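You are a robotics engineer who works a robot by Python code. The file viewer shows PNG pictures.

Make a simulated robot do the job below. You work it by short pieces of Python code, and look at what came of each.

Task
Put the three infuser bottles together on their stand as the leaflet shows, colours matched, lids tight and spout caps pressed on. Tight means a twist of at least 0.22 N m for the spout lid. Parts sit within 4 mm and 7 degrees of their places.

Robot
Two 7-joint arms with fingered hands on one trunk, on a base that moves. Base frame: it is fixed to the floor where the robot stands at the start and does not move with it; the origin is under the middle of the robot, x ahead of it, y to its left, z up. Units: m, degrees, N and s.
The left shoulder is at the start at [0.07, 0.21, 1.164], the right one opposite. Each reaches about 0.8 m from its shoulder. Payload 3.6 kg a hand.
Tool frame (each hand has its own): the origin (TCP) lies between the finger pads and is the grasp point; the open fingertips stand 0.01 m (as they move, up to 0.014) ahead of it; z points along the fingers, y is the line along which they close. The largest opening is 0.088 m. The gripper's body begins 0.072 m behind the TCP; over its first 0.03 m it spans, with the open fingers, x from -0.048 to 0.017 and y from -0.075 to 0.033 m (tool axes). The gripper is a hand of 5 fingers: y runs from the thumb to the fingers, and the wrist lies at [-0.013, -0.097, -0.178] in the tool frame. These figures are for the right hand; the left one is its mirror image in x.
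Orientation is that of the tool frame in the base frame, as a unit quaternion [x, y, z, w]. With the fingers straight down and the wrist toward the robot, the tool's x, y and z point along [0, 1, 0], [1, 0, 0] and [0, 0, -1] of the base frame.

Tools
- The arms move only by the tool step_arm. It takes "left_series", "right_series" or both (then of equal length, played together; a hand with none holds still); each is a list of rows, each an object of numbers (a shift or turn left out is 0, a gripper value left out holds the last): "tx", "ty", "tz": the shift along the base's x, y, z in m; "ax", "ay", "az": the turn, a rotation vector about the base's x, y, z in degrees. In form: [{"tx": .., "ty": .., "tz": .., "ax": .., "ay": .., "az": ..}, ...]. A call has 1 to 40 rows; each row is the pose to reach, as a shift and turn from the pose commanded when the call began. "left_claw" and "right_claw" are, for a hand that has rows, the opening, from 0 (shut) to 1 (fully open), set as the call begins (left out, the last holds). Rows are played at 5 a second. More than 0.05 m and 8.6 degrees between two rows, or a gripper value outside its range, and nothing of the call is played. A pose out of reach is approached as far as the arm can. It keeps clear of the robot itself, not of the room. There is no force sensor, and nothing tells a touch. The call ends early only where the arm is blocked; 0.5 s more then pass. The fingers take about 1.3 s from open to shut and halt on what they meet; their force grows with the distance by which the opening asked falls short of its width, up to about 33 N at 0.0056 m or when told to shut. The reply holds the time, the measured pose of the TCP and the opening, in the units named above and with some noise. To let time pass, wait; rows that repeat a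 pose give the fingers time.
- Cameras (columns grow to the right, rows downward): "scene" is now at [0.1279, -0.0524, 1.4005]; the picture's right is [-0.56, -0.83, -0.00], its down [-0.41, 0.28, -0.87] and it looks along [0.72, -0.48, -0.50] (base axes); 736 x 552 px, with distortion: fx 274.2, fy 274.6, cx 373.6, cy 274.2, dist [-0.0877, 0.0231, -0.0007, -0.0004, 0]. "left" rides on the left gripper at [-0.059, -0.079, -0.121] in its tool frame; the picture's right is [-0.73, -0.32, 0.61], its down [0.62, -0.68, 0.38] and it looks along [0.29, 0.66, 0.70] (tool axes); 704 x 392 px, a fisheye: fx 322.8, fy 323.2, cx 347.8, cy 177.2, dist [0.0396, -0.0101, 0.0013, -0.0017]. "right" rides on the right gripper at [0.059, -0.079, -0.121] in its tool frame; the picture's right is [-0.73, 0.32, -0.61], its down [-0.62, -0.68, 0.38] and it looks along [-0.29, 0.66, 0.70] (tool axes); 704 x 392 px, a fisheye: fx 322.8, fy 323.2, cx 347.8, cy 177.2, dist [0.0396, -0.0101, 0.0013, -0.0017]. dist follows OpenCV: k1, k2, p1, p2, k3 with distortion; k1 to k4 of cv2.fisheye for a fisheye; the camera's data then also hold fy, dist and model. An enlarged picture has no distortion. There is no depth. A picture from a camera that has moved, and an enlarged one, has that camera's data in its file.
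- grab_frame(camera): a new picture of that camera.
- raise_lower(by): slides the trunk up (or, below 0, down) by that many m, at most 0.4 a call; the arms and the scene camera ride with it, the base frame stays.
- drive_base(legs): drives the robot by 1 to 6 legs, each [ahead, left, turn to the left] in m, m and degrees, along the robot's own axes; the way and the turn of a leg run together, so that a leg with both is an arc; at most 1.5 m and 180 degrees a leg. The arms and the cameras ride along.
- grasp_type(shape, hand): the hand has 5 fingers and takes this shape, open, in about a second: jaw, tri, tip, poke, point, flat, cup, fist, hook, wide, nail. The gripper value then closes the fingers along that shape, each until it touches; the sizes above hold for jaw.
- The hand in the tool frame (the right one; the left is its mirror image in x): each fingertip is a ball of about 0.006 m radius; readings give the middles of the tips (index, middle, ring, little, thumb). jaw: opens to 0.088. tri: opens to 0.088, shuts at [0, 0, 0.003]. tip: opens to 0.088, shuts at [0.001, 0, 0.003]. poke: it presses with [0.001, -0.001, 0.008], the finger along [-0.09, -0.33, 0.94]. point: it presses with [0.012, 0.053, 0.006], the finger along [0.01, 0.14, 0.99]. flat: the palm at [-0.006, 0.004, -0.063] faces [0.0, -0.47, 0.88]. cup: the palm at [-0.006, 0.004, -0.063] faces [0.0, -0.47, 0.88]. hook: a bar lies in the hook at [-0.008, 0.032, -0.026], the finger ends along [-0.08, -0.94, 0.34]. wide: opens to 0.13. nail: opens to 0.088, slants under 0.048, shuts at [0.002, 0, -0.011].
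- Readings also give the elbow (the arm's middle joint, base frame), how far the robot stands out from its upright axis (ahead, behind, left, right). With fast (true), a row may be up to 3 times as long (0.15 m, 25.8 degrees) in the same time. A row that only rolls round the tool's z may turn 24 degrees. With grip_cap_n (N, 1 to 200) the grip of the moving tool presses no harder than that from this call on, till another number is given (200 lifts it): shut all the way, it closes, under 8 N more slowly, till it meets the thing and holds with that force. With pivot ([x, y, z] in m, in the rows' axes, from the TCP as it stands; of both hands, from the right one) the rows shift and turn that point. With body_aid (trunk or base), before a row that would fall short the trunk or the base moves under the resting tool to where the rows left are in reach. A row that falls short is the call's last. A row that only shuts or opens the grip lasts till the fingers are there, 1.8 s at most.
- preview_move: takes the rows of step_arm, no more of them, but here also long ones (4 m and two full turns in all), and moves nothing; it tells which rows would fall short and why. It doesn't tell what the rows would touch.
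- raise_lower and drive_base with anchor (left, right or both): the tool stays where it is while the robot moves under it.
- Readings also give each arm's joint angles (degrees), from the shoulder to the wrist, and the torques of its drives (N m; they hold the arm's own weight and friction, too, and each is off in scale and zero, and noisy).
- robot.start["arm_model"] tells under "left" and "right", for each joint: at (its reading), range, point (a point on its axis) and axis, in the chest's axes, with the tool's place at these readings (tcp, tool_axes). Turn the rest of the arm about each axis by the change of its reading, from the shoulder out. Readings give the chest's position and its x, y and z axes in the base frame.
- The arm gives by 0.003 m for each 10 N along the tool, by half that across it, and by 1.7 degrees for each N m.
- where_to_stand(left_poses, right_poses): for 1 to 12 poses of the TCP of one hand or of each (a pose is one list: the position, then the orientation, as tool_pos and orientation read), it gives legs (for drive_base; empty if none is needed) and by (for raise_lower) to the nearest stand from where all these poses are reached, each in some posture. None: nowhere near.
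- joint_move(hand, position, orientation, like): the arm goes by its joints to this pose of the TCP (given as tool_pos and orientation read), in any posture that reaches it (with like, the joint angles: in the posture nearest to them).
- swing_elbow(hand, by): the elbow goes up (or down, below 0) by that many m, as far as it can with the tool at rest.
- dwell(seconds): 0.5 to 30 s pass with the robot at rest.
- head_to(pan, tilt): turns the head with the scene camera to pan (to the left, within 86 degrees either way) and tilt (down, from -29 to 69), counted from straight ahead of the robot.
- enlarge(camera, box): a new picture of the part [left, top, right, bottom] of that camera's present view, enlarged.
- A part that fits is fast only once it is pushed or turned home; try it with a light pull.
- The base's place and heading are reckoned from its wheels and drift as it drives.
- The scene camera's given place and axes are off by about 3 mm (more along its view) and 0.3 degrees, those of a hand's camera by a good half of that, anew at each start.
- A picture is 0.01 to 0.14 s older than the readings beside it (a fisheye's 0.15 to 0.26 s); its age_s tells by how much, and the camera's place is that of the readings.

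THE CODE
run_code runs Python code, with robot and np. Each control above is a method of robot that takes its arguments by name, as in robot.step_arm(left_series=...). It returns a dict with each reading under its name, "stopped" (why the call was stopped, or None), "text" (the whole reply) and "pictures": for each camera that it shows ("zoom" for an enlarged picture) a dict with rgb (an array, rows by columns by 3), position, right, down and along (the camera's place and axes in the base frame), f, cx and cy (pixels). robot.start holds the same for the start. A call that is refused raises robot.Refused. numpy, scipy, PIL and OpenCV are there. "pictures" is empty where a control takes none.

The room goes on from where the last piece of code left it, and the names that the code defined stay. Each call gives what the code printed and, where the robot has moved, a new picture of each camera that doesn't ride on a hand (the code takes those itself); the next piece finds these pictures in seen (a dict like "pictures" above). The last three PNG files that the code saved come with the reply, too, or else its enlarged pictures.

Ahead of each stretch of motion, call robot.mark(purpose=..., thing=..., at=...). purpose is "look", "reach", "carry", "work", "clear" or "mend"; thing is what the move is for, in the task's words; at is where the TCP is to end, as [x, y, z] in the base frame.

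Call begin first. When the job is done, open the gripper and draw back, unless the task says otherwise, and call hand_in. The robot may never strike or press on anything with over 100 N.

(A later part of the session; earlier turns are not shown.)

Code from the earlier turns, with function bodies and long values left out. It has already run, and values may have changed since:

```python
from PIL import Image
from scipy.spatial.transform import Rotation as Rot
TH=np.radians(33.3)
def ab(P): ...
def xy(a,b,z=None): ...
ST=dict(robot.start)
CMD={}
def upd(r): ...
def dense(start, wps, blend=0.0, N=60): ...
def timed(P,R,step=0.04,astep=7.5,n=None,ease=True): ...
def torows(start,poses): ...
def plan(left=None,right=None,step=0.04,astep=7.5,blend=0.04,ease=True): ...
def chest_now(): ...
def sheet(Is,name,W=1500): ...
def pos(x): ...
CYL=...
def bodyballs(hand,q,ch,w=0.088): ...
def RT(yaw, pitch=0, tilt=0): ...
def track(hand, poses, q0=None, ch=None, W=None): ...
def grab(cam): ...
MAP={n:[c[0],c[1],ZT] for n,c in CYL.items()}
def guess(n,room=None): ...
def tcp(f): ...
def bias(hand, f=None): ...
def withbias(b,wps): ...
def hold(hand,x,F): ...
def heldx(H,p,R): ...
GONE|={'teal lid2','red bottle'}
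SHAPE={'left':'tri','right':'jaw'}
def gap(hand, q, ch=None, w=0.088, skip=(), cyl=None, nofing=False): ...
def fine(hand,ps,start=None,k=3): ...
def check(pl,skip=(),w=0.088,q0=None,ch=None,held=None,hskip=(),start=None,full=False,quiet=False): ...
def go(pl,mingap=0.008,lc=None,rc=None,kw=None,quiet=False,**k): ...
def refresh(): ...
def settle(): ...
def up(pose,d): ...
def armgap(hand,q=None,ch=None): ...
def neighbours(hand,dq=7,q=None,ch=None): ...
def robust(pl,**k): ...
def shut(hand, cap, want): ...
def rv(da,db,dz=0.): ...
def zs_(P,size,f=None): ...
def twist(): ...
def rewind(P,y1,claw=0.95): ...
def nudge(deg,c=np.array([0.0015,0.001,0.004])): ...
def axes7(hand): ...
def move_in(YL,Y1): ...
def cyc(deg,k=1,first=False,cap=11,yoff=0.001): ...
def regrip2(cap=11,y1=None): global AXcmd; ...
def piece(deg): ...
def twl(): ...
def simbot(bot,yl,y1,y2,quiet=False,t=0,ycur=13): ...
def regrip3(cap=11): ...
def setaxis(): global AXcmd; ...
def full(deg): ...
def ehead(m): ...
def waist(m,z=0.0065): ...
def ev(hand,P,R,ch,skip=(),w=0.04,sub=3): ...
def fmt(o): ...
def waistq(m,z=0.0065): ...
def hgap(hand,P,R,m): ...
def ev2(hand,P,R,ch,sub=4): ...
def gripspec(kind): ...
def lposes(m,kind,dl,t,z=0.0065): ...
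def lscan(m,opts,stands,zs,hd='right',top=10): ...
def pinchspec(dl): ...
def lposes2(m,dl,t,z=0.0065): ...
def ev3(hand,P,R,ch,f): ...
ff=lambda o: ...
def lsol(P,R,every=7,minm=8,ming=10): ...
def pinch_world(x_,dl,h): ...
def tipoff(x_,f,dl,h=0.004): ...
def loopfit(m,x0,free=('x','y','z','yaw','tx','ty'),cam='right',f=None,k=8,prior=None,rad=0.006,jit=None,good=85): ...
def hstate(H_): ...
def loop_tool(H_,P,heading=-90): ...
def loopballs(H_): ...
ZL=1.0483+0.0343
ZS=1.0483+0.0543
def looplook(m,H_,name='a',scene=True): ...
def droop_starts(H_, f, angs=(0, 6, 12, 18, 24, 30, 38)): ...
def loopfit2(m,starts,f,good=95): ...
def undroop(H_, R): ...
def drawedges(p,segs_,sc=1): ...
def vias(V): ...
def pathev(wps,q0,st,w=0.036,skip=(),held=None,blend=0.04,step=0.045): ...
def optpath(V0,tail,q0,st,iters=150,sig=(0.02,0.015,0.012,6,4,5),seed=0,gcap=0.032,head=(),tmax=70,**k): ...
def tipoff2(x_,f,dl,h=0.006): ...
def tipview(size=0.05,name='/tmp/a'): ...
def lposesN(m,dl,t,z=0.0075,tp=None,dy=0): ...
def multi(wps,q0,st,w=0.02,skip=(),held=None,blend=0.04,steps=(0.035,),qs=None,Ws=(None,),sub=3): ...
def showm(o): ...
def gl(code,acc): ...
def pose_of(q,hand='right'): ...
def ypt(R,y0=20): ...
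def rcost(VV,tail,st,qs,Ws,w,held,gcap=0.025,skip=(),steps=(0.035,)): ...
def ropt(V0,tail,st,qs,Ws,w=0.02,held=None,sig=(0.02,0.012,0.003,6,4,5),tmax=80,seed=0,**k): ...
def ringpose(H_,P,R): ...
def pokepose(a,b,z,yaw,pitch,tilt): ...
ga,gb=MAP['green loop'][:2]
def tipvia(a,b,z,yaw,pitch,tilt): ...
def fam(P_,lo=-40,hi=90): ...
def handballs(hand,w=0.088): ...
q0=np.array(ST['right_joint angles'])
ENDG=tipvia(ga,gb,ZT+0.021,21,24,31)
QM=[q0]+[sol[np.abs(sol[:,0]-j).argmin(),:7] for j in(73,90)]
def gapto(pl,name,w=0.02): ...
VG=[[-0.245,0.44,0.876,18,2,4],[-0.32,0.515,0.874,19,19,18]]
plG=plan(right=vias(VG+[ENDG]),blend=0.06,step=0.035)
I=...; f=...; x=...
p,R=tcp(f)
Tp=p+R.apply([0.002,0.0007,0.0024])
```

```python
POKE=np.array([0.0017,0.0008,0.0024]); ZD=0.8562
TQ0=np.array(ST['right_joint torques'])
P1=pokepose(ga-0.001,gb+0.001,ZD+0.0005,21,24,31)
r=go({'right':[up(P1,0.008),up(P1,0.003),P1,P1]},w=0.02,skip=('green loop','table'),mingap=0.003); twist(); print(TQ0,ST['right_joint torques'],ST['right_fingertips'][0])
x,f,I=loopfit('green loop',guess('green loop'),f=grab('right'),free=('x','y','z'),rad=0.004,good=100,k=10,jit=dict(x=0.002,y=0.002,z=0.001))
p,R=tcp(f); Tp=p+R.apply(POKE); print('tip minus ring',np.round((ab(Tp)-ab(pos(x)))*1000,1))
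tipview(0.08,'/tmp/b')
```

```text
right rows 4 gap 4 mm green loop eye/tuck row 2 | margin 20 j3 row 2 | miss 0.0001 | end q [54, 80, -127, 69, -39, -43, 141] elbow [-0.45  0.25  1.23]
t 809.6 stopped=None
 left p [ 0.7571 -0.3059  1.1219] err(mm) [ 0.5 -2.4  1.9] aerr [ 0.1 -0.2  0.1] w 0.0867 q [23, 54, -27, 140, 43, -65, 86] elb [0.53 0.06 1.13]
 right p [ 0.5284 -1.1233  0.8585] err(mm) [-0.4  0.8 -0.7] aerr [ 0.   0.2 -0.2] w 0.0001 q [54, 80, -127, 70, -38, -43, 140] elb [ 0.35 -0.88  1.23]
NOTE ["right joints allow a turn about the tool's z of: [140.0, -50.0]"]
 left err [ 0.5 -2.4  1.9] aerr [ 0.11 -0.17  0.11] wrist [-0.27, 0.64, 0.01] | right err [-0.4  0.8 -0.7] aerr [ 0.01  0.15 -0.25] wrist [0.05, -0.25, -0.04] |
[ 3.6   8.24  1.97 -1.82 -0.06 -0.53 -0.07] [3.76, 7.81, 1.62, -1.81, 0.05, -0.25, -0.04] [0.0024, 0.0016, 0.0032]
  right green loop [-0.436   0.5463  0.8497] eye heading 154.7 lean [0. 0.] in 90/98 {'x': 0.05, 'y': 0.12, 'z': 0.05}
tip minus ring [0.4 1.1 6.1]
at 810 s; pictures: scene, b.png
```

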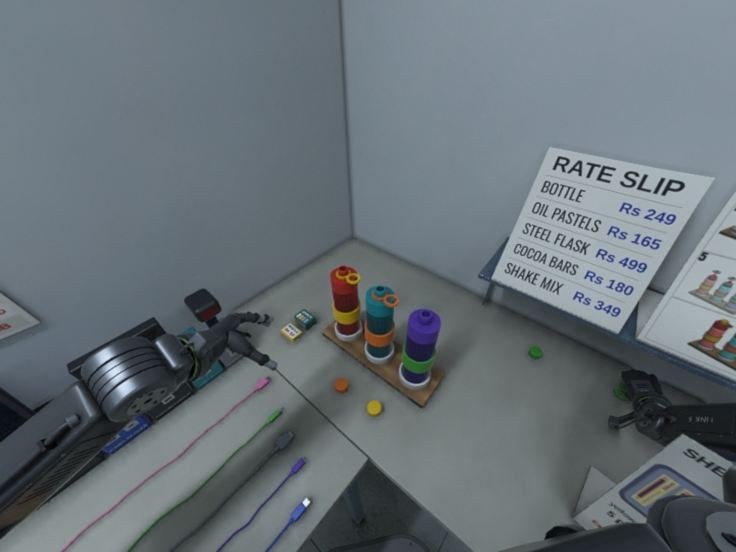

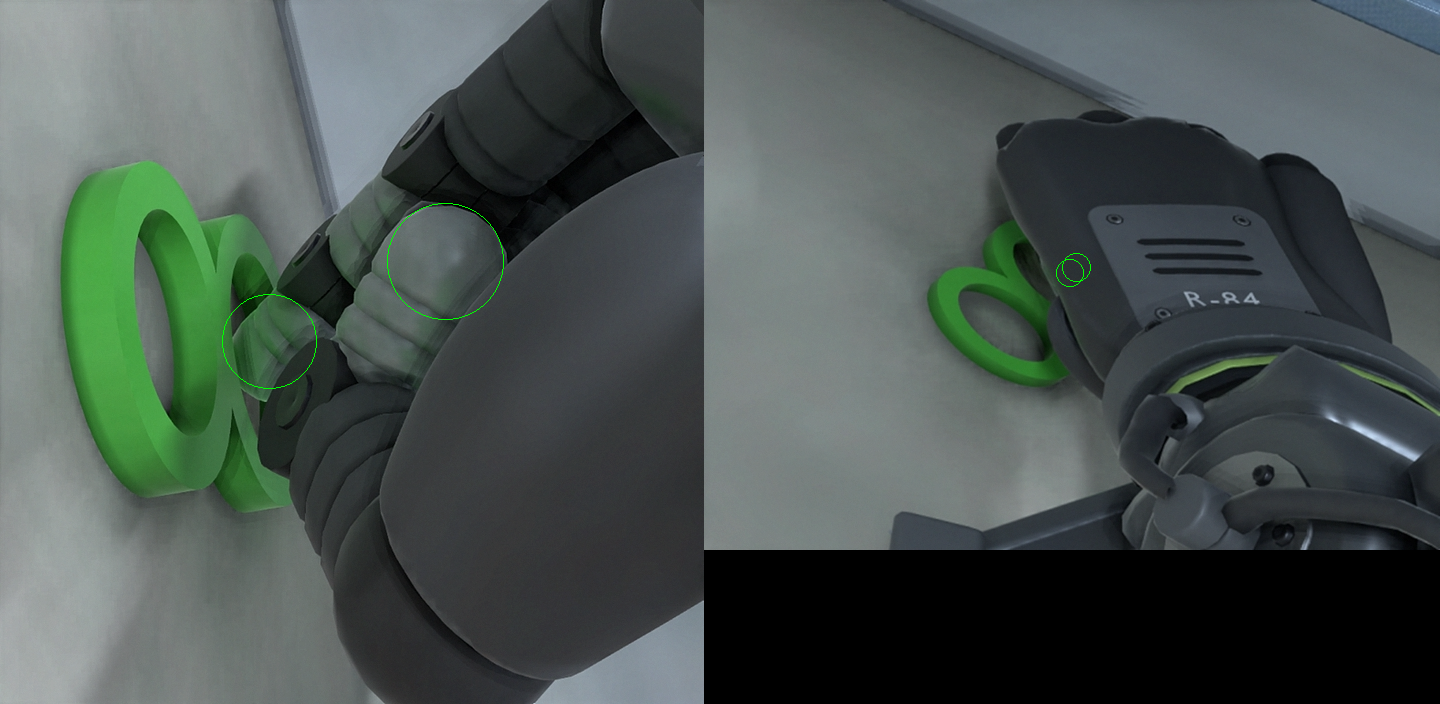

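```python
def dragplan(VV,z,step=0.03,blend=0.06):
    p,R=CMD['right']; st=(p+R.apply(POKE),R); ps=timed(*dense(st,[(xy(v[0],v[1],z),RT(*v[2:])) for v in VV],blend),step,7.5,ease=True)
    return [(np.r_[P_[:2],z]-R_.apply(POKE),R_) for P_,R_ in ps]
q0=np.array(ST['right_joint angles']); QS=neighbours('right')
for VV in([[-0.32,0.51,19,19,18],[-0.245,0.43,18,2,4],[-0.16,0.385,20,0,0]],[[-0.32,0.515,19,17,16],[-0.25,0.435,16,0,2],[-0.16,0.39,20,0,0]],[[-0.33,0.52,19,17,18],[-0.25,0.44,14,0,0],[-0.16,0.39,20,0,0]]):
    ps=dragplan(VV,ZD+0.0005); print(VV)
    for q in QS: check({'right':ps},w=0.02,skip=('table','!green loop'),q0={'right':q},start={'right':CMD['right']})
```

```text
[[-0.32, 0.51, 19, 19, 18], [-0.245, 0.43, 18, 2, 4], [-0.16, 0.385, 20, 0, 0]]
right rows 13 gap 10 mm table/tuck row 0 | margin 20 j3 row 0 | miss 0.0001 | end q [72, 74, -119, 104, 17, -45, 107] elbow [-0.41  0.27  1.24]
right rows 13 gap 10 mm table/tuck row 0 | margin 31 j3 row 0 | miss 0.0001 | end q [63, 75, -108, 104, 17, -46, 103] elbow [-0.42  0.26  1.24]
right rows 13 gap 10 mm table/tuck row 0 | margin 10 j3 row 0 | miss 0.0001 | end q [81, 72, -131, 104, 16, -44, 112] elbow [-0.4   0.27  1.26]
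[[-0.32, 0.515, 19, 17, 16], [-0.25, 0.435, 16, 0, 2], [-0.16, 0.39, 20, 0, 0]]
right rows 13 gap 10 mm table/tuck row 0 | margin 21 j3 row 0 | miss 0.0000 | end q [73, 74, -120, 103, 17, -44, 107] elbow [-0.41  0.27  1.25]
right rows 13 gap 10 mm table/tuck row 0 | margin 31 j3 row 0 | miss 0.0000 | end q [63, 75, -109, 103, 18, -45, 103] elbow [-0.42  0.26  1.24]
right rows 13 gap 10 mm table/tuck row 0 | margin 10 j3 row 0 | miss 0.0001 | end q [82, 72, -132, 103, 17, -43, 111] elbow [-0.4   0.27  1.26]
[[-0.33, 0.52, 19, 17, 18], [-0.25, 0.44, 14, 0, 0], [-0.16, 0.39, 20, 0, 0]]
right rows 13 gap 10 mm table/tuck row 0 | margin 21 j3 row 0 | miss 0.0000 | end q [73, 74, -120, 103, 17, -44, 107] elbow [-0.41  0.27  1.25]
right rows 13 gap 10 mm table/tuck row 0 | margin 31 j3 row 0 | miss 0.0000 | end q [63, 75, -109, 103, 18, -45, 103] elbow [-0.42  0.26  1.24]
right rows 13 gap 10 mm table/tuck row 0 | margin 10 j3 row 0 | miss 0.0000 | end q [82, 72, -132, 103, 17, -43, 112] elbow [-0.4   0.27  1.26]
at 810 s; pictures: none, as the robot has not moved
```

```python
VV=[[-0.32,0.515,19,17,16],[-0.25,0.435,16,0,2],[-0.16,0.39,20,0,0]]; ps=dragplan(VV,ZD+0.0005)
for q in QS: print([ (armgap('right',t_[0])[0],armgap('right',t_[0])[1][0]) for t_ in track('right',ps,q)])
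ag=min(armgap('right',t_[0])[0] for t_ in track('right',ps)); assert ag>=14
robot.mark(purpose='work',thing='green loop',at=[float(v) for v in ps[-1][0]])
r=go({'right':ps},w=0.02,skip=('table','!green loop'),mingap=0.008); twist(); print(ST['right_joint torques'],ST['right_fingertips'][0])
f=grab('right'); sheet([Image.fromarray(f['rgb']).point(lambda v:min(255,int(v*1.3))),zs_(CMD['right'][0],0.2).point(lambda v:min(255,int(v*1.3)))],'/tmp/a')
```

```text
[(26, 'b'), (26, 'b'), (25, 'b'), (24, 'b'), (23, 'b'), (22, 'b'), (21, 'b'), (20, 'b'), (19, 'b'), (19, 'b'), (23, 'b'), (29, 'b'), (32, 'b')]
[(22, 'b'), (24, 'b'), (23, 'b'), (22, 'b'), (21, 'b'), (20, 'b'), (19, 'b'), (18, 'b'), (15, 'b'), (14, 'b'), (17, 'b'), (22, 'b'), (23, 'b')]
[(29, 'b'), (28, 'b'), (27, 'b'), (27, 'b'), (26, 'b'), (25, 'b'), (24, 'b'), (23, 'b'), (23, 'b'), (25, 'b'), (31, 'b'), (38, 'b'), (42, 'b')]
right rows 13 gap 10 mm table/tuck row 0 | margin 21 j3 row 0 | miss 0.0000 | end q [73, 74, -120, 103, 17, -44, 107] elbow [-0.41  0.27  1.25]
t 812.8 stopped=None
 left p [ 0.7574 -0.3059  1.122 ] err(mm) [ 0.8 -2.4  2. ] aerr [ 0.1 -0.2  0.1] w 0.0867 q [23, 54, -27, 140, 43, -65, 87] elb [0.53 0.06 1.12]
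 right p [ 0.674  -0.8415  0.8589] err(mm) [-0.9  2.6 -0.2] aerr [ 0.3  0.3 -0.1] w 0.0001 q [70, 75, -116, 104, 18, -46, 105] elb [ 0.39 -0.88  1.25]
NOTE ["right joints allow a turn about the tool's z of: [130.0, -50.0]"]
 left err [ 0.8 -2.4  2. ] aerr [ 0.11 -0.17  0.11] wrist [-0.3, 0.68, -0.02] | right err [-0.9  2.6 -0.2] aerr [ 0.26  0.26 -0.14] wrist [-0.29, -0.06, -0.05] |
[6.8, 3.78, 4.11, 0.99, -0.29, -0.06, -0.05] [0.0018, -0.0025, 0.0015]
at 813 s; pictures: scene, a.png
```

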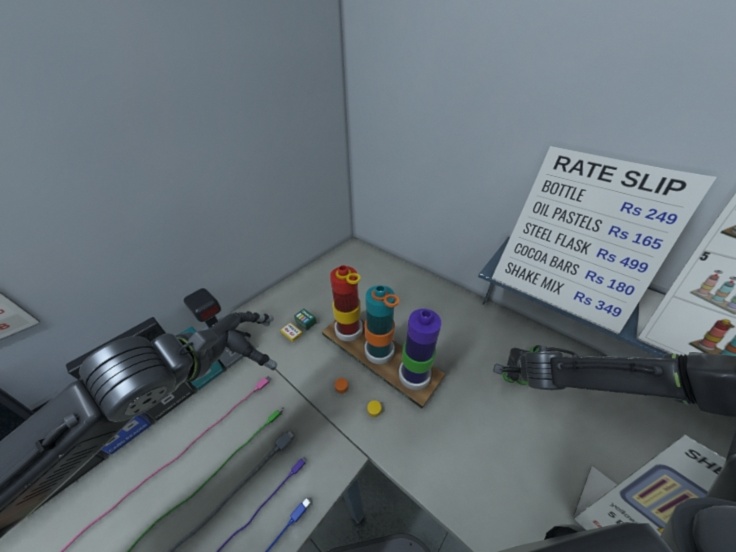

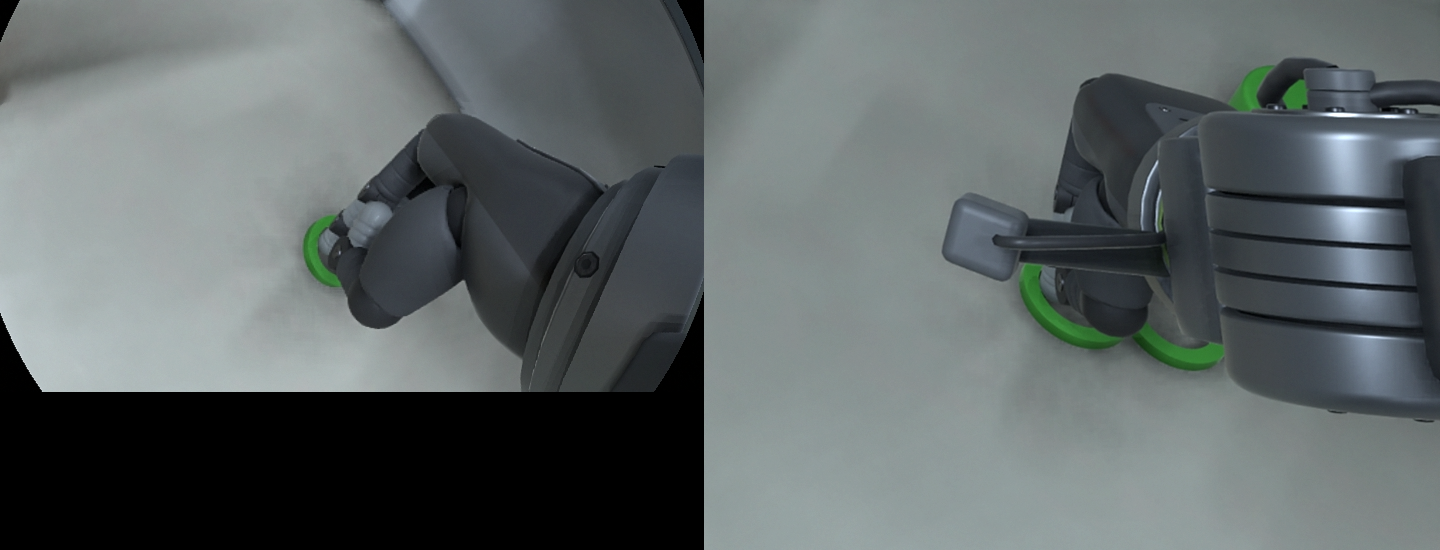

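```python
p,R=tcp(f); tp=ab(p+R.apply(POKE)); hdg=-64; e_=np.array([np.sin(np.radians(hdg)),np.cos(np.radians(hdg))]); c_=tp[:2]+0.0075*e_
x0=dict(x=xy(*c_)[0],y=xy(*c_)[1],z=0.8498,yaw=TH+np.radians(hdg)-np.pi/2)
x,fs,I=loopfit('green loop',x0,free=('x','y','yaw'),cam='scene',rad=0.003,good=40); I.save('/tmp/b.png')
c2=ab(pos(x)); hd2=(np.degrees(x['yaw']-TH)+90+180)%360-180
if np.linalg.norm(c2[:2]-c_)<0.006 and abs(hd2-hdg)<20: c_=c2[:2]; hdg=hd2
MAP['green loop']=[c_[0],c_[1],0.8498,np.radians(hdg-90)]; refresh(); print(c_,ehead('green loop'))
A,B2,w=lposesN('green loop',90,0); HV=(np.r_[A[0][:2],0.877],A[1]); p,R=CMD['right']
robot.mark(purpose='reach',thing='green loop',at=[float(v) for v in A[0]])
ps=[(p+rv(*(0.003*e_),0.005),R),(p+rv(*(0.006*e_),0.013),Rot.from_rotvec(0.4*(HV[1]*R.inv()).as_rotvec())*R),HV]
r=go({'right':ps},w=0.02,skip=('table','green loop'),mingap=0.008)
SHAPE['right']='nail'; print(gap('right',np.array(ST['right_joint angles']),None,0.088,()))
upd(robot.grasp_type(shape='nail',hand='right'))
r=go({'right':[up(A,0.024),up(A,0.018),up(A,0.016),up(A,0.016)]},rc=0.40,w=0.036,mingap=0.008); settle(); twist(); print(ST['right_fingertips'])
x,f,I=loopfit('green loop',guess('green loop'),free=('x','y','z','yaw'),rad=0.004); d=tipoff2(x,f,90)
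sheet([Image.fromarray(f['rgb']),I,zs_(pos(x)+[0,0,0.01],0.13).point(lambda v:min(255,int(v*1.3)))],'/tmp/a')
```

```text
scene green loop [-0.1673  0.389   0.8498] eye heading -67.3 lean [0. 0.] in 63/64 {'x': 0.08, 'y': 0.07, 'yaw': 3.48}
[-0.1673  0.389 ] -67.27969941346915
right rows 3 gap 22 mm board/fore row 2 | margin 31 j3 row 2 | miss 0.0001 | end q [72, 80, -116, 106, 19, -41, 98] elbow [-0.44  0.26  1.25]
t 813.9 stopped=None
 left p [ 0.7573 -0.306   1.1219] err(mm) [ 0.7 -2.5  1.9] aerr [ 0.1 -0.2  0.1] w 0.0867 q [23, 54, -27, 140, 43, -65, 86] elb [0.53 0.06 1.12]
 right p [ 0.6613 -0.8604  0.8771] err(mm) [1.1 1.3 0.1] aerr [ 0.3  0.  -0. ] w 0.0001 q [71, 81, -116, 106, 19, -41, 98] elb [ 0.37 -0.88  1.25]
NOTE ["right joints allow a turn about the tool's z of: [130.0, -30.0]"]
(0.01983047242588671, 'table', np.str_('thumb'))
right rows 4 gap 14 mm green loop/thumb row 2 | margin 31 j3 row 2 | miss 0.0001 | end q [69, 78, -116, 103, 16, -40, 102] elbow [-0.43  0.26  1.25]
t 816.5 stopped=None
 left p [ 0.7573 -0.3059  1.1219] err(mm) [ 0.7 -2.4  1.9] aerr [ 0.1 -0.2  0.1] w 0.0867 q [23, 54, -27, 140, 43, -65, 87] elb [0.53 0.06 1.12]
 right p [ 0.66   -0.8605  0.8623] err(mm) [-0.2  1.2  1. ] aerr [ 0.2 -0.1 -0. ] w 0.0376 q [69, 79, -116, 104, 16, -40, 102] elb [ 0.38 -0.88  1.25]
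NOTE ["right joints allow a turn about the tool's z of: [140.0, -40.0]"]
 left err [ 0.7 -2.4  1.9] aerr [ 0.11 -0.17  0.11] wrist [-0.3, 0.63, 0.0] | right err [-0.1  1.3  1. ] aerr [ 0.21 -0.15 -0.04] wrist [-0.2, -0.01, -0.08] |
[[0.0013, 0.0236, -0.0114], [-0.0072, -0.0037, -0.0402], [-0.021, -0.0055, -0.0467], [-0.0294, -0.0075, -0.0517], [-0.0003, -0.0256, -0.0113]]
  right green loop [-0.1686  0.3875  0.8495] eye heading -67.1 lean [0. 0.] in 116/122 {'x': 0.03, 'y': 0.06, 'z': 0.08, 'yaw': 1.23}
tips tool [[0.0013, 0.0236, -0.0114], [-0.0003, -0.0256, -0.0113]] heights [23.5 23.4] | to target: along y 0.4, to its left 0.1, up -17.5 mm pinch line vs loop axis 91.8
at 817 s; pictures: scene, b.png, a.png
```

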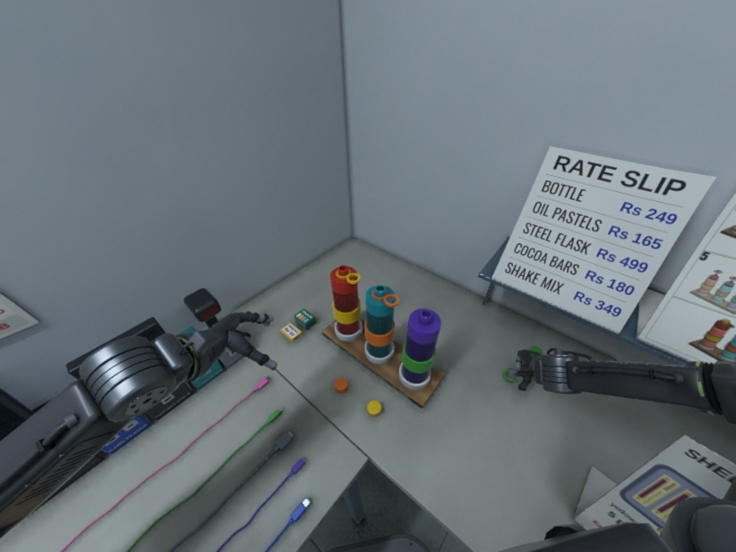

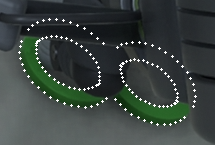

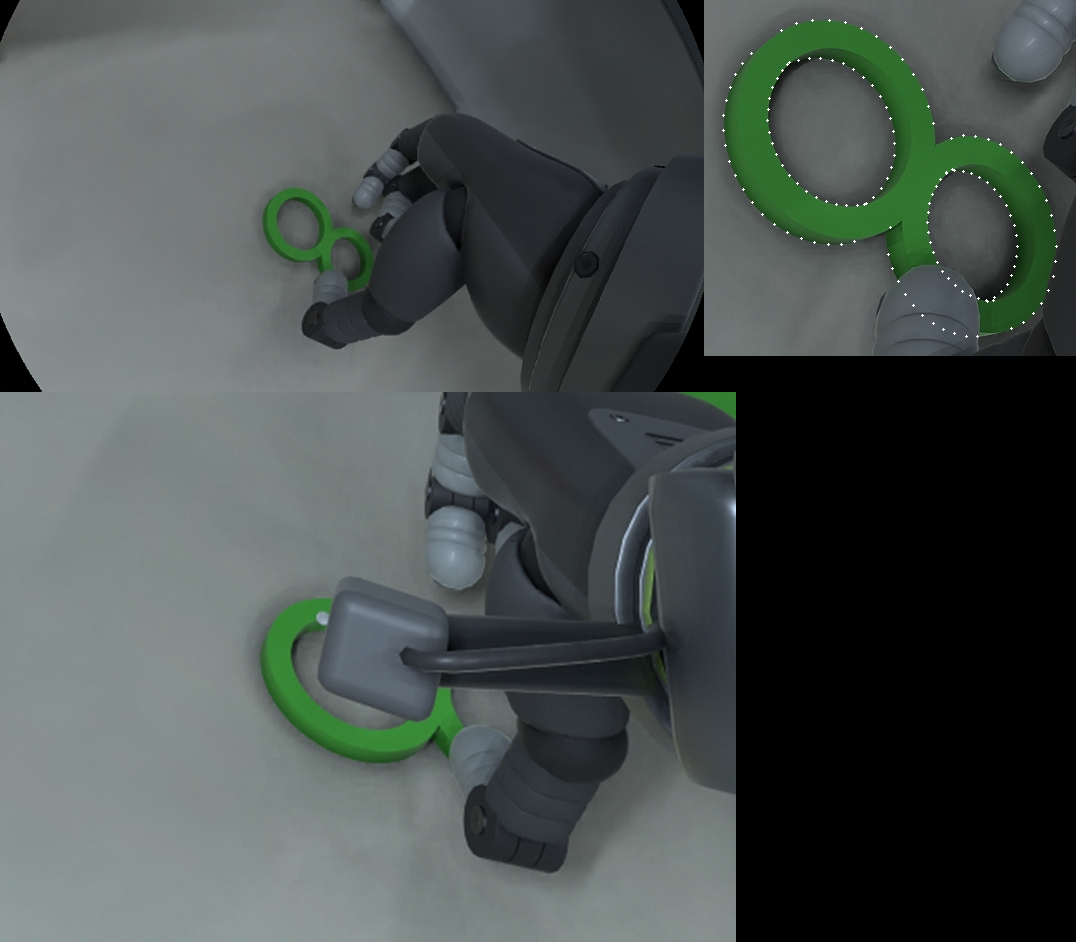

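```python
XG=x; TQ0=np.array(ST['right_joint torques'])
d=tipoff2(XG,f,90,h=0.0062)
p,R=CMD['right']
pl={'right':[(p+d*[1,1,0.45],R),(p+d*[1,1,0.8],R),(p+d*[1,1,0.94],R),(p+d,R),(p+d,R)]}
r=go(pl,w=0.036,skip=('green loop','table')); twist(); print(TQ0,ST['right_joint torques'],ST['right_fingertips'])
x,f,I=loopfit('green loop',XG,free=('x','y','z','yaw'),rad=0.002); d=tipoff2(x,f,90)
sheet([Image.fromarray(f['rgb']),I,zs_(pos(x),0.13).point(lambda v:min(255,int(v*1.3)))],'/tmp/a')
```

```text
tips tool [[0.0013, 0.0236, -0.0114], [-0.0003, -0.0256, -0.0113]] heights [23.5 23.4] | to target: along y 0.4, to its left 0.1, up -17.3 mm pinch line vs loop axis 91.8
right rows 5 gap 14 mm green loop eye/fold row 3 | margin 31 j3 row 3 | miss 0.0001 | end q [66, 76, -116, 100, 14, -39, 105] elbow [-0.42  0.26  1.24]
t 818.1 stopped=None
 left p [ 0.757  -0.3056  1.122 ] err(mm) [ 0.4 -2.1  2. ] aerr [ 0.1 -0.2  0.1] w 0.0867 q [23, 54, -27, 140, 43, -65, 87] elb [0.53 0.06 1.13]
 right p [ 0.6608 -0.8613  0.8466] err(mm) [0.2 0.6 2.6] aerr [ 0.2 -0.3 -0. ] w 0.0364 q [66, 77, -115, 101, 14, -39, 105] elb [ 0.38 -0.88  1.24]
NOTE ["right joints allow a turn about the tool's z of: [140.0, -150.0]"]
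 left err [ 0.4 -2.1  2. ] aerr [ 0.11 -0.17  0.11] wrist [-0.28, 0.68, -0.13] | right err [0.2 0.6 2.6] aerr [ 0.16 -0.3  -0.04] wrist [0.01, 0.2, -0.07] |
[ 6.8   4.64  4.08  0.75 -0.2  -0.01 -0.08] [5.03, 3.8, 2.95, 0.8, 0.01, 0.2, -0.07] [[0.0016, 0.024, -0.0108], [-0.008, -0.0029, -0.039], [-0.0211, -0.006, -0.0457], [-0.0313, -0.0066, -0.052], [0.0008, -0.0248, -0.0122]]
  right green loop [-0.1681  0.3883  0.8501] eye heading -67.2 lean [0. 0.] in 97/100 {'x': 0.04, 'y': 0.07, 'z': 0.1, 'yaw': 1.3}
tips tool [[0.0016, 0.024, -0.0108], [0.0008, -0.0248, -0.0122]] heights [7.3 8.6] | to target: along y -2.3, to its left -1.2, up -2.0 mm pinch line vs loop axis 90.8
at 818 s; pictures: scene, a.png
```

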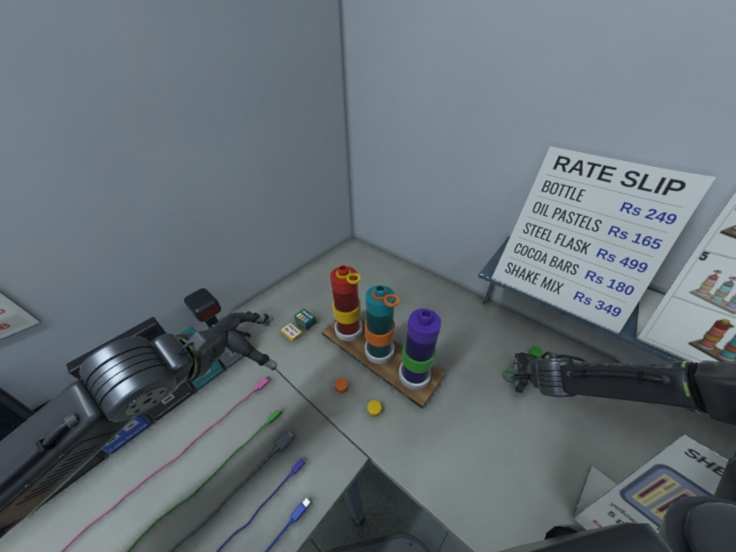

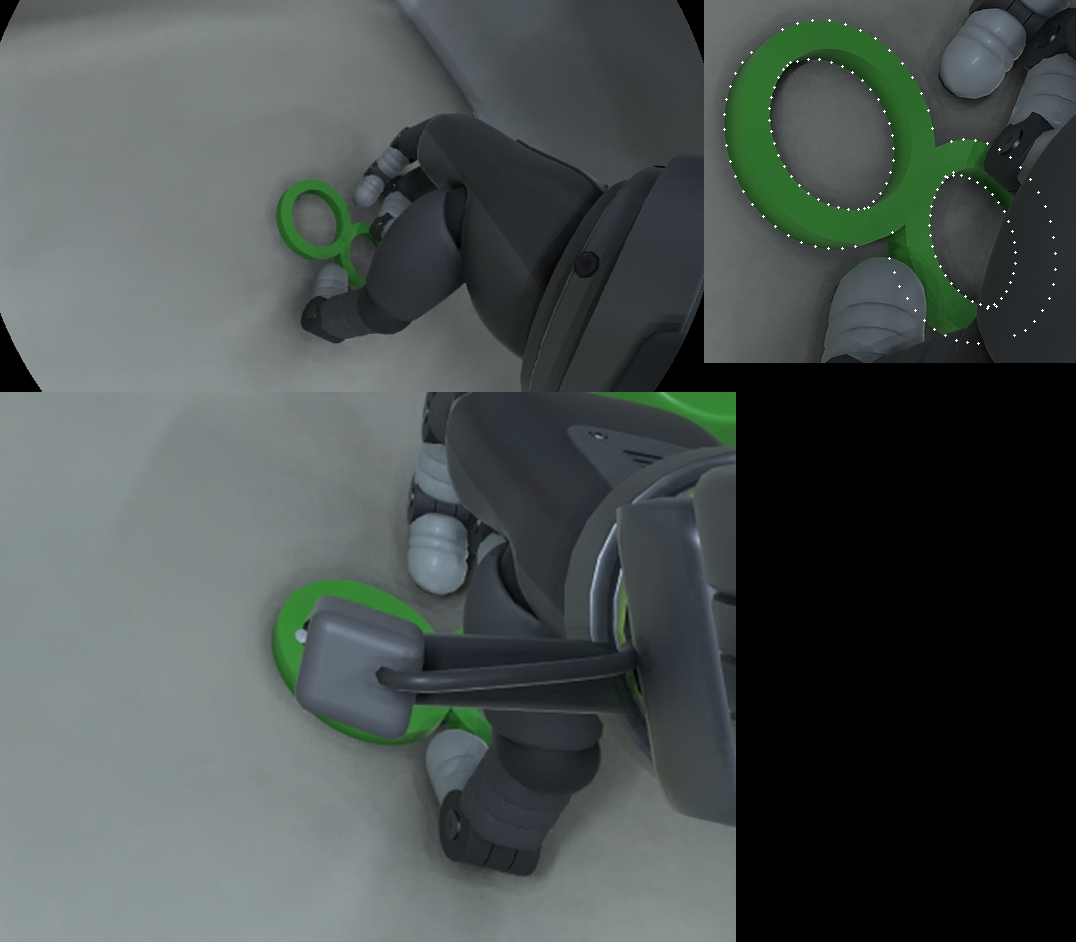

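```python
p,R=CMD['right']; tgt=(p+d*[0.5,0.5,0]+[0,0,-0.001],R)
r=go({'right':[tgt]},w=0.036,skip=('green loop','table')); twist()
shut('right',5,0.042); twist()
x,f,I=loopfit('green loop',x,free=('x','y','z','yaw','tx','ty'),rad=0.003); d=tipoff2(x,f,90); print(tcp(f)[0], CMD['right'][0])
HL=hold('right',x,{'right':f}); hstate(HL)
sheet([Image.fromarray(f['rgb']),I,zs_(pos(x),0.13).point(lambda v:min(255,int(v*1.3)))],'/tmp/a')
```

```text
right rows 1 gap 13 mm green loop eye/fold row 0 | margin 31 j3 row 0 | miss 0.0000 | end q [66, 76, -116, 100, 13, -39, 106] elbow [-0.42  0.26  1.24]
t 818.7 stopped=None
 left p [ 0.7566 -0.3043  1.1215] err(mm) [ 0.  -0.8  1.5] aerr [ 0.1 -0.2  0.1] w 0.0867 q [23, 54, -27, 140, 43, -65, 86] elb [0.53 0.06 1.12]
 right p [ 0.6604 -0.8609  0.8462] err(mm) [1.1 0.9 3.2] aerr [ 0.1 -0.5 -0.1] w 0.0360 q [66, 77, -115, 101, 13, -39, 106] elb [ 0.38 -0.88  1.24]
NOTE ["right joints allow a turn about the tool's z of: [140.0, -150.0]"]
 left err [ 0.  -0.8  1.5] aerr [ 0.11 -0.17  0.11] wrist [-0.25, 0.68, -0.01] | right err [1.1 0.9 3.2] aerr [ 0.11 -0.46 -0.14] wrist [0.32, -0.01, -0.14] |
t 819.7 width 0.0213 tips [[0.0037, 0.0147, -0.0107], [-0.008, -0.0029, -0.039], [-0.0211, -0.006, -0.0457], [-0.0313, -0.0066, -0.052], [0.0023, -0.0172, -0.0117]] torq [4.38, 4.21, 1.75, 1.4, 0.35, 0.27, -0.19] None
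tip distance 31.9
 left err [-0.3 -1.   1.6] aerr [ 0.1  -0.02  0.05] wrist [-0.28, 0.68, -0.05] | right err [ 0.9 -0.   1.6] aerr [ 0.21 -0.15 -0.04] wrist [0.35, 0.27, -0.19] |
  right green loop [-0.1676  0.3887  0.8494] eye heading -67.0 lean [-0.2 -0.1] in 94/95 {'x': 0.06, 'y': 0.11, 'z': 0.16, 'yaw': 2.18, 'tx': 2.51, 'ty': 3.12}
tips tool [[0.0037, 0.0147, -0.0107], [0.0023, -0.0172, -0.0117]] heights [6.2 7.1] | to target: along y -0.2, to its left -2.4, up -0.7 mm pinch line vs loop axis 92.2
[ 0.6611 -0.8613  0.8449] [ 0.6593 -0.8618  0.843 ]
  tips in the loop frame (along, left, up): [[13.5, 16.2, 6.3], [14.7, -15.8, 7.2]] c [17.1 -1.5 -4.5] ax [ 0.001  0.002 -1.   ] e [-1.     0.006 -0.005]
at 820 s; pictures: scene, a.png
```

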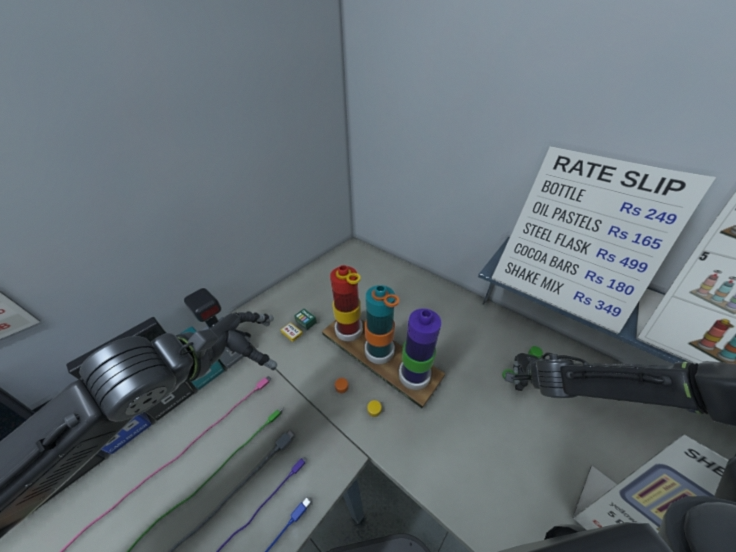

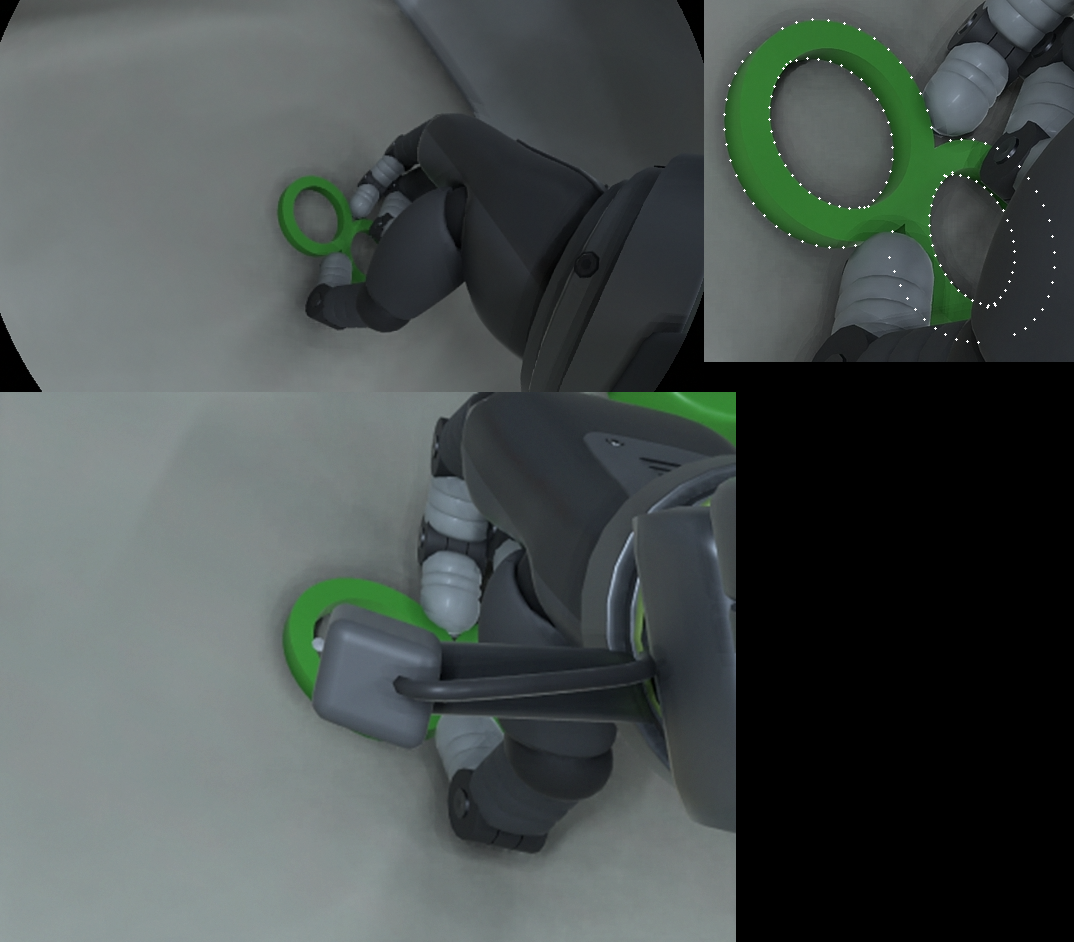

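```python
robot.mark(purpose='carry',thing='green loop',at=[float(v) for v in B2[0]])
p,R=CMD['right']
r=go({'right':[(p+[0,0,z_],R) for z_ in (0.006,0.013,0.020,0.020)]},w=0.02,skip=('green loop','table')); twist(); print(ST['right_fingertips'],ST['right_width'])
f=grab('right'); x,f,I=loopfit('green loop',heldx(HL,*tcp(f)),f=f,rad=0.002); HL2=hold('right',x,{'right':f}); hstate(HL2)
sheet([Image.fromarray(f['rgb']),I],'/tmp/a')
GONE.add('green loop'); refresh(); HB=loopballs(HL2)
Bh=loop_tool(HL2,xy(0.0298,0.2257,ZS+0.008)); Bd=loop_tool(HL2,xy(0.0298,0.2257,ZL)); print(ab(Bh[0]), np.degrees((Bh[1]*RT(0,0,0).inv()).as_rotvec()))
q0=np.array(ST['right_joint angles'])
V2=optpath([[-0.12,0.33,0.96,16,-8,-6],[-0.06,0.28,1.11,8,-8,-10]],[up(Bh,0.012),Bh],q0,CMD['right'],iters=250,tmax=50,w=0.02,held=HB)
pl2=plan(right=vias(V2)+[up(Bh,0.012),Bh],blend=0.04,step=0.04)
c=check(pl2,w=0.02,held={'right':HB},full=True); print(robust(pl2,w=0.02))
print(robot.preview_move(right_series=torows(CMD['right'],pl2['right']+[up(Bd,0.014),Bd]))['text'])
```

```text
right rows 4 gap 15 mm board/fore row 0 | margin 32 j3 row 0 | miss 0.0000 | end q [68, 79, -115, 104, 17, -40, 101] elbow [-0.43  0.26  1.25]
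t 821.0 stopped=None
 left p [ 0.7568 -0.3055  1.1209] err(mm) [ 0.2 -2.   0.9] aerr [ 0.2 -0.1  0.1] w 0.0867 q [23, 54, -27, 140, 43, -65, 87] elb [0.53 0.06 1.12]
 right p [ 0.6604 -0.8615  0.8651] err(mm) [1.1 0.3 2.1] aerr [ 0.1 -0.1 -0. ] w 0.0181 q [68, 80, -114, 104, 17, -40, 101] elb [ 0.37 -0.88  1.25]
NOTE ["right joints allow a turn about the tool's z of: [140.0, -40.0]"]
 left err [ 0.2 -2.   0.9] aerr [ 0.18 -0.1   0.08] wrist [-0.29, 0.65, 0.02] | right err [1.1 0.3 2.1] aerr [ 0.05 -0.1  -0.04] wrist [-0.16, 0.04, -0.12] |
[[0.0022, 0.0146, -0.0097], [-0.0073, -0.003, -0.0469], [-0.0208, -0.0053, -0.0519], [-0.03, -0.0059, -0.0567], [0.0013, -0.0168, -0.0112]] 0.0181
  right green loop [-0.1683  0.3895  0.8673] eye heading -67.0 lean [0.8 0.6] in 88/91 {'x': 0.06, 'y': 0.12, 'z': 0.17, 'yaw': 2.41, 'tx': 2.67, 'ty': 3.16}
  tips in the loop frame (along, left, up): [[15.3, 15.9, 6.3], [16.1, -15.5, 7.7]] c [17.3 -1.4 -3.2] ax [ 0.019  0.002 -1.   ] e [-1.     0.004 -0.002]
[0.0125 0.227  1.1071] [ 0.4672 -0.9834 -0.2366]
start [30.782  0.011  0.292  9.    26.719]
end [27.353  0.011  0.805  9.    17.133] [128, 33, -135, 125, 76, -80, 136] 249
[[-0.096, 0.34, 0.938, 33.439, -5.467, -10.051], [-0.019, 0.287, 1.109, 5.229, -6.983, -9.358]]
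right rows 12 gap 11 mm purple lid spout/thumb row 11 | margin 0 j6 row 11 | miss 0.0001 | end q [128, 33, -134, 125, 76, -81, 136] elbow [-0.22  0.25  1.44] | held gap 6 purple lid spout row 11
    [70, 80, -114, 106, 20, -40, 97] 22 board/fore
    [73, 80, -113, 109, 27, -40, 90] 34 board/fore
    [77, 80, -112, 112, 35, -40, 84] 47 board/fore
    [80, 79, -111, 115, 40, -43, 82] 48 shelf/palm
    [83, 79, -109, 119, 44, -50, 85] 39 shelf/palm
    [86, 77, -106, 123, 46, -60, 90] 38 shelf/fold
    [89, 74, -103, 125, 50, -69, 96] 50 shelf/fold
    [93, 70, -100, 126, 54, -78, 102] 49 purple lid/thumb
    [115, 62, -121, 126, 62, -79, 114] 39 purple lid/thumb
    [125, 47, -130, 126, 70, -80, 126] 26 purple lid spout/thumb
    [129, 35, -134, 125, 76, -80, 134] 18 purple lid spout/thumb
    [128, 33, -134, 125, 76, -81, 136] 11 purple lid spout/thumb
   right gap 11 margin 0 miss 0.000 end [128, 33, -134, 125, 76, -81, 136]
   right gap 11 margin 0 miss 0.000 end [127, 33, -134, 125, 76, -81, 136]
   right gap 11 margin 0 miss 0.000 end [128, 33, -134, 125, 76, -81, 136]
0.010586297551421544
every row is in reach
right fingertips at the last pose, as now bent (base frame): [[0.743, -0.625, 1.089], [0.725, -0.615, 1.125], [0.711, -0.62, 1.13], [0.704, -0.625, 1.135], [0.725, -0.598, 1.089]]
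at 821 s; pictures: scene, a.png
```

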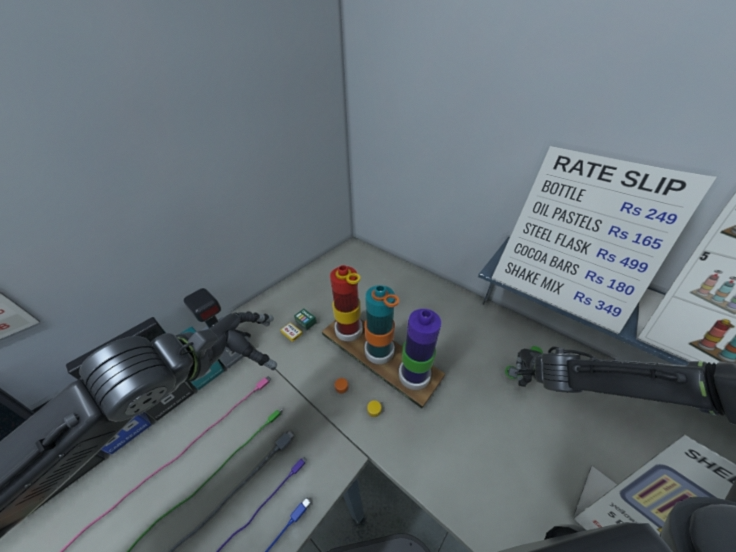

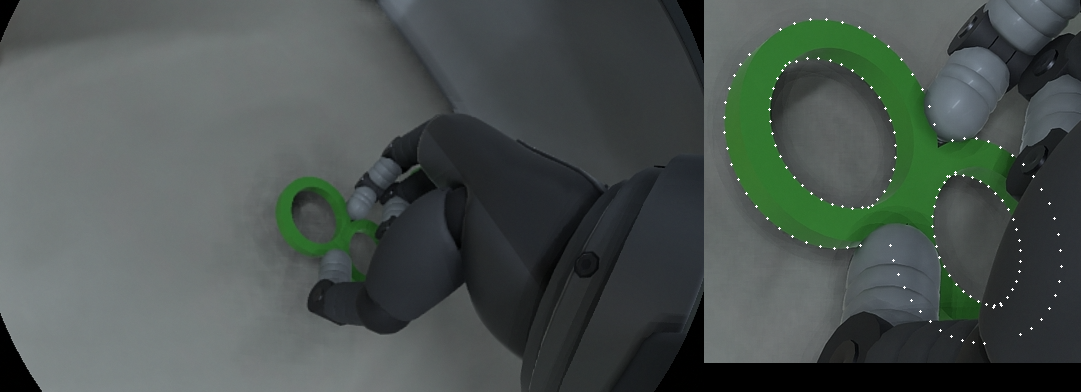

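```python
V2=[[-0.10,0.337,0.94,20,-6,-9],[-0.022,0.285,1.112,6,-7,-9]]
pl2=plan(right=vias(V2)+[up(Bh,0.013),up(Bh,0.001)],blend=0.04,step=0.036)
r=go(pl2,w=0.02,held={'right':HB},mingap=0.005); settle(); twist(); print(ST['right_fingertips'],ST['right_width'])
x,xs,HL4,f=looplook('green loop',HL2,'/tmp/a')
```

```text
right rows 13 gap 11 mm purple lid spout/thumb row 12 | margin 1 j6 row 12 | miss 0.0001 | end q [128, 33, -134, 125, 76, -80, 136] elbow [-0.22  0.24  1.44] | held gap 7 purple lid spout row 12
t 824.9 stopped=None
 left p [ 0.7576 -0.3046  1.1212] err(mm) [ 1.  -1.1  1.2] aerr [ 0.2 -0.1  0.1] w 0.0867 q [23, 54, -27, 140, 43, -65, 87] elb [0.52 0.07 1.12]
 right p [ 0.7336 -0.6131  1.1083] err(mm) [ 0.5 -0.3  0.2] aerr [ 0.1 -0.1 -0.2] w 0.0175 q [129, 32, -135, 125, 76, -80, 137] elb [ 0.54 -0.75  1.44]
NOTE ["right joints allow a turn about the tool's z of: [50.0, -90.0]"]
 left err [ 1.  -1.1  1.2] aerr [0.07 0.01 0.12] wrist [-0.33, 0.68, -0.07] | right err [ 0.4 -0.4  0.1] aerr [ 0.08 -0.05 -0.21] wrist [-0.25, -0.25, -0.08] |
[[0.0029, 0.0135, -0.0105], [-0.0077, -0.0015, -0.0483], [-0.0211, -0.0036, -0.0524], [-0.0302, -0.0058, -0.0584], [0.0042, -0.0167, -0.011]] 0.0175
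  right green loop [0.0298 0.2277 1.111 ] eye heading -92.3 lean [-0.3 -0.4] in 83/85 {'x': 0.03, 'y': 0.13, 'z': 0.17, 'yaw': 2.66, 'tx': 3.16, 'ty': 3.05}
  tips in the loop frame (along, left, up): [[14.7, 14.6, 7.6], [14.5, -15.6, 8.0]] c [18.1 -0.7 -2.8] ax [ 0.01   0.006 -1.   ] e [-0.999 -0.034 -0.018]
  right purple lid room [0.0275 0.2257 1.0475] grip point in tool [15.  -2.8 35.7] lean [0. 0.] in 102/134
  spout minus ring (a,b) [-2.3 -2. ], ring over the lid top 29.3
at 825 s; pictures: scene, a.png
```

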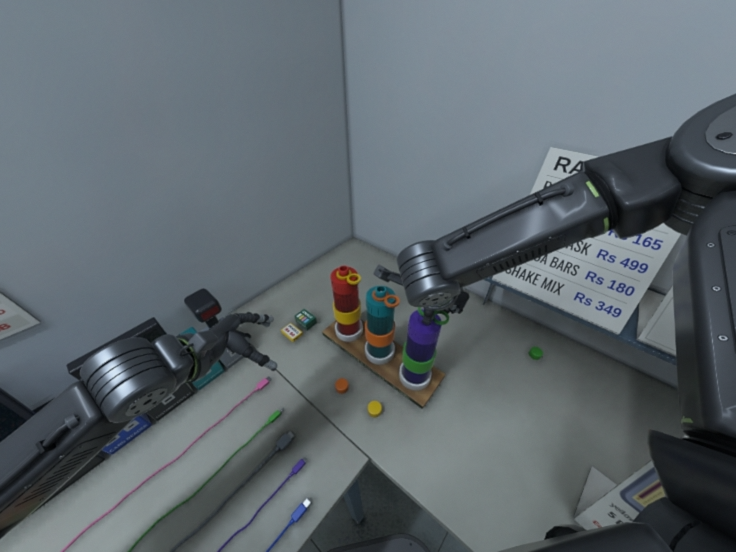

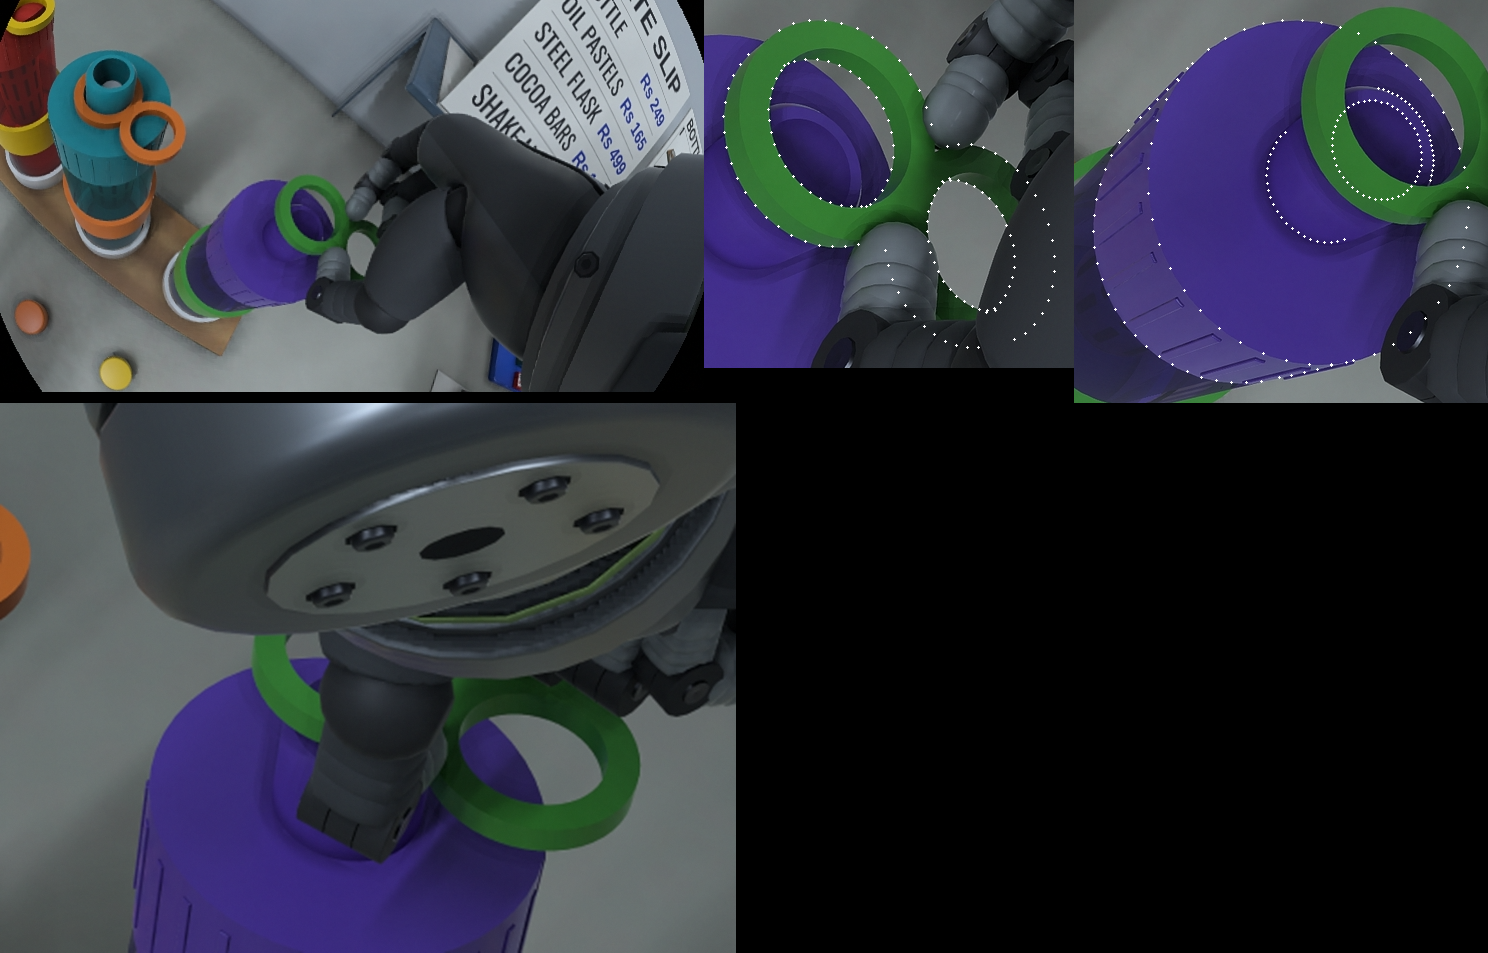

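```python
b=bias('right',f); S=pos(xs)+[0,0,0.0343+0.020]
pF,RF=loop_tool(HL4,S); p,R=tcp(f); print(np.degrees((RF*R.inv()).as_rotvec())); Rn=RF
w1=withbias(b,[ringpose(HL4,S+[0,0,0.005],Rn),ringpose(HL4,S+[0,0,0.002],Rn),ringpose(HL4,S+[0,0,0.002],Rn)])
r=go({'right':w1},w=0.02,skip=('purple lid','disc3')); twist(); print(ST['right_fingertips'],ST['right_width'])
x,xs,HL5,f=looplook('green loop',HL4,'/tmp/a')
```

```text
[-0.3865  0.2908  2.2626]
right rows 3 gap 26 mm purple lid spout/fold row 1 | margin 2 j6 row 0 | miss 0.0000 | end q [128, 33, -136, 126, 74, -78, 136] elbow [-0.22  0.24  1.44]
t 826.4 stopped=None
 left p [ 0.7576 -0.3046  1.1213] err(mm) [ 1.  -1.1  1.3] aerr [ 0.2 -0.1  0.1] w 0.0867 q [23, 54, -27, 140, 43, -65, 87] elb [0.52 0.07 1.12]
 right p [ 0.7318 -0.6136  1.1017] err(mm) [ 1.3 -0.6  0.7] aerr [ 0.  -0.1 -0.2] w 0.0175 q [131, 30, -139, 126, 76, -76, 138] elb [ 0.54 -0.74  1.45]
NOTE ["right joints allow a turn about the tool's z of: [50.0, -80.0]"]
 left err [ 1.  -1.1  1.3] aerr [ 0.18 -0.1   0.08] wrist [-0.3, 0.64, -0.08] | right err [ 1.3 -0.6  0.7] aerr [ 0.02 -0.11 -0.22] wrist [-0.21, -0.22, -0.08] |
[[0.0022, 0.0141, -0.0097], [-0.0077, -0.0015, -0.0483], [-0.0211, -0.0036, -0.0524], [-0.0302, -0.0058, -0.0584], [0.0024, -0.0169, -0.0104]] 0.0175
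  right green loop [0.0279 0.2249 1.1044] eye heading -90.1 lean [-0.1 -0.1] in 83/85 {'x': 0.03, 'y': 0.13, 'z': 0.16, 'yaw': 2.58, 'tx': 3.09, 'ty': 2.98}
  tips in the loop frame (along, left, up): [[15.4, 15.3, 6.9], [16.3, -15.7, 7.4]] c [18.1 -0.7 -2.8] ax [ 0.01   0.007 -1.   ] e [-0.999 -0.034 -0.012]
  right purple lid room [0.0278 0.225  1.0479] grip point in tool [17.6 -0.8 28.7] lean [0. 0.] in 105/140
  spout minus ring (a,b) [-0.1  0.1], ring over the lid top 22.2
at 826 s; pictures: scene, a.png
```

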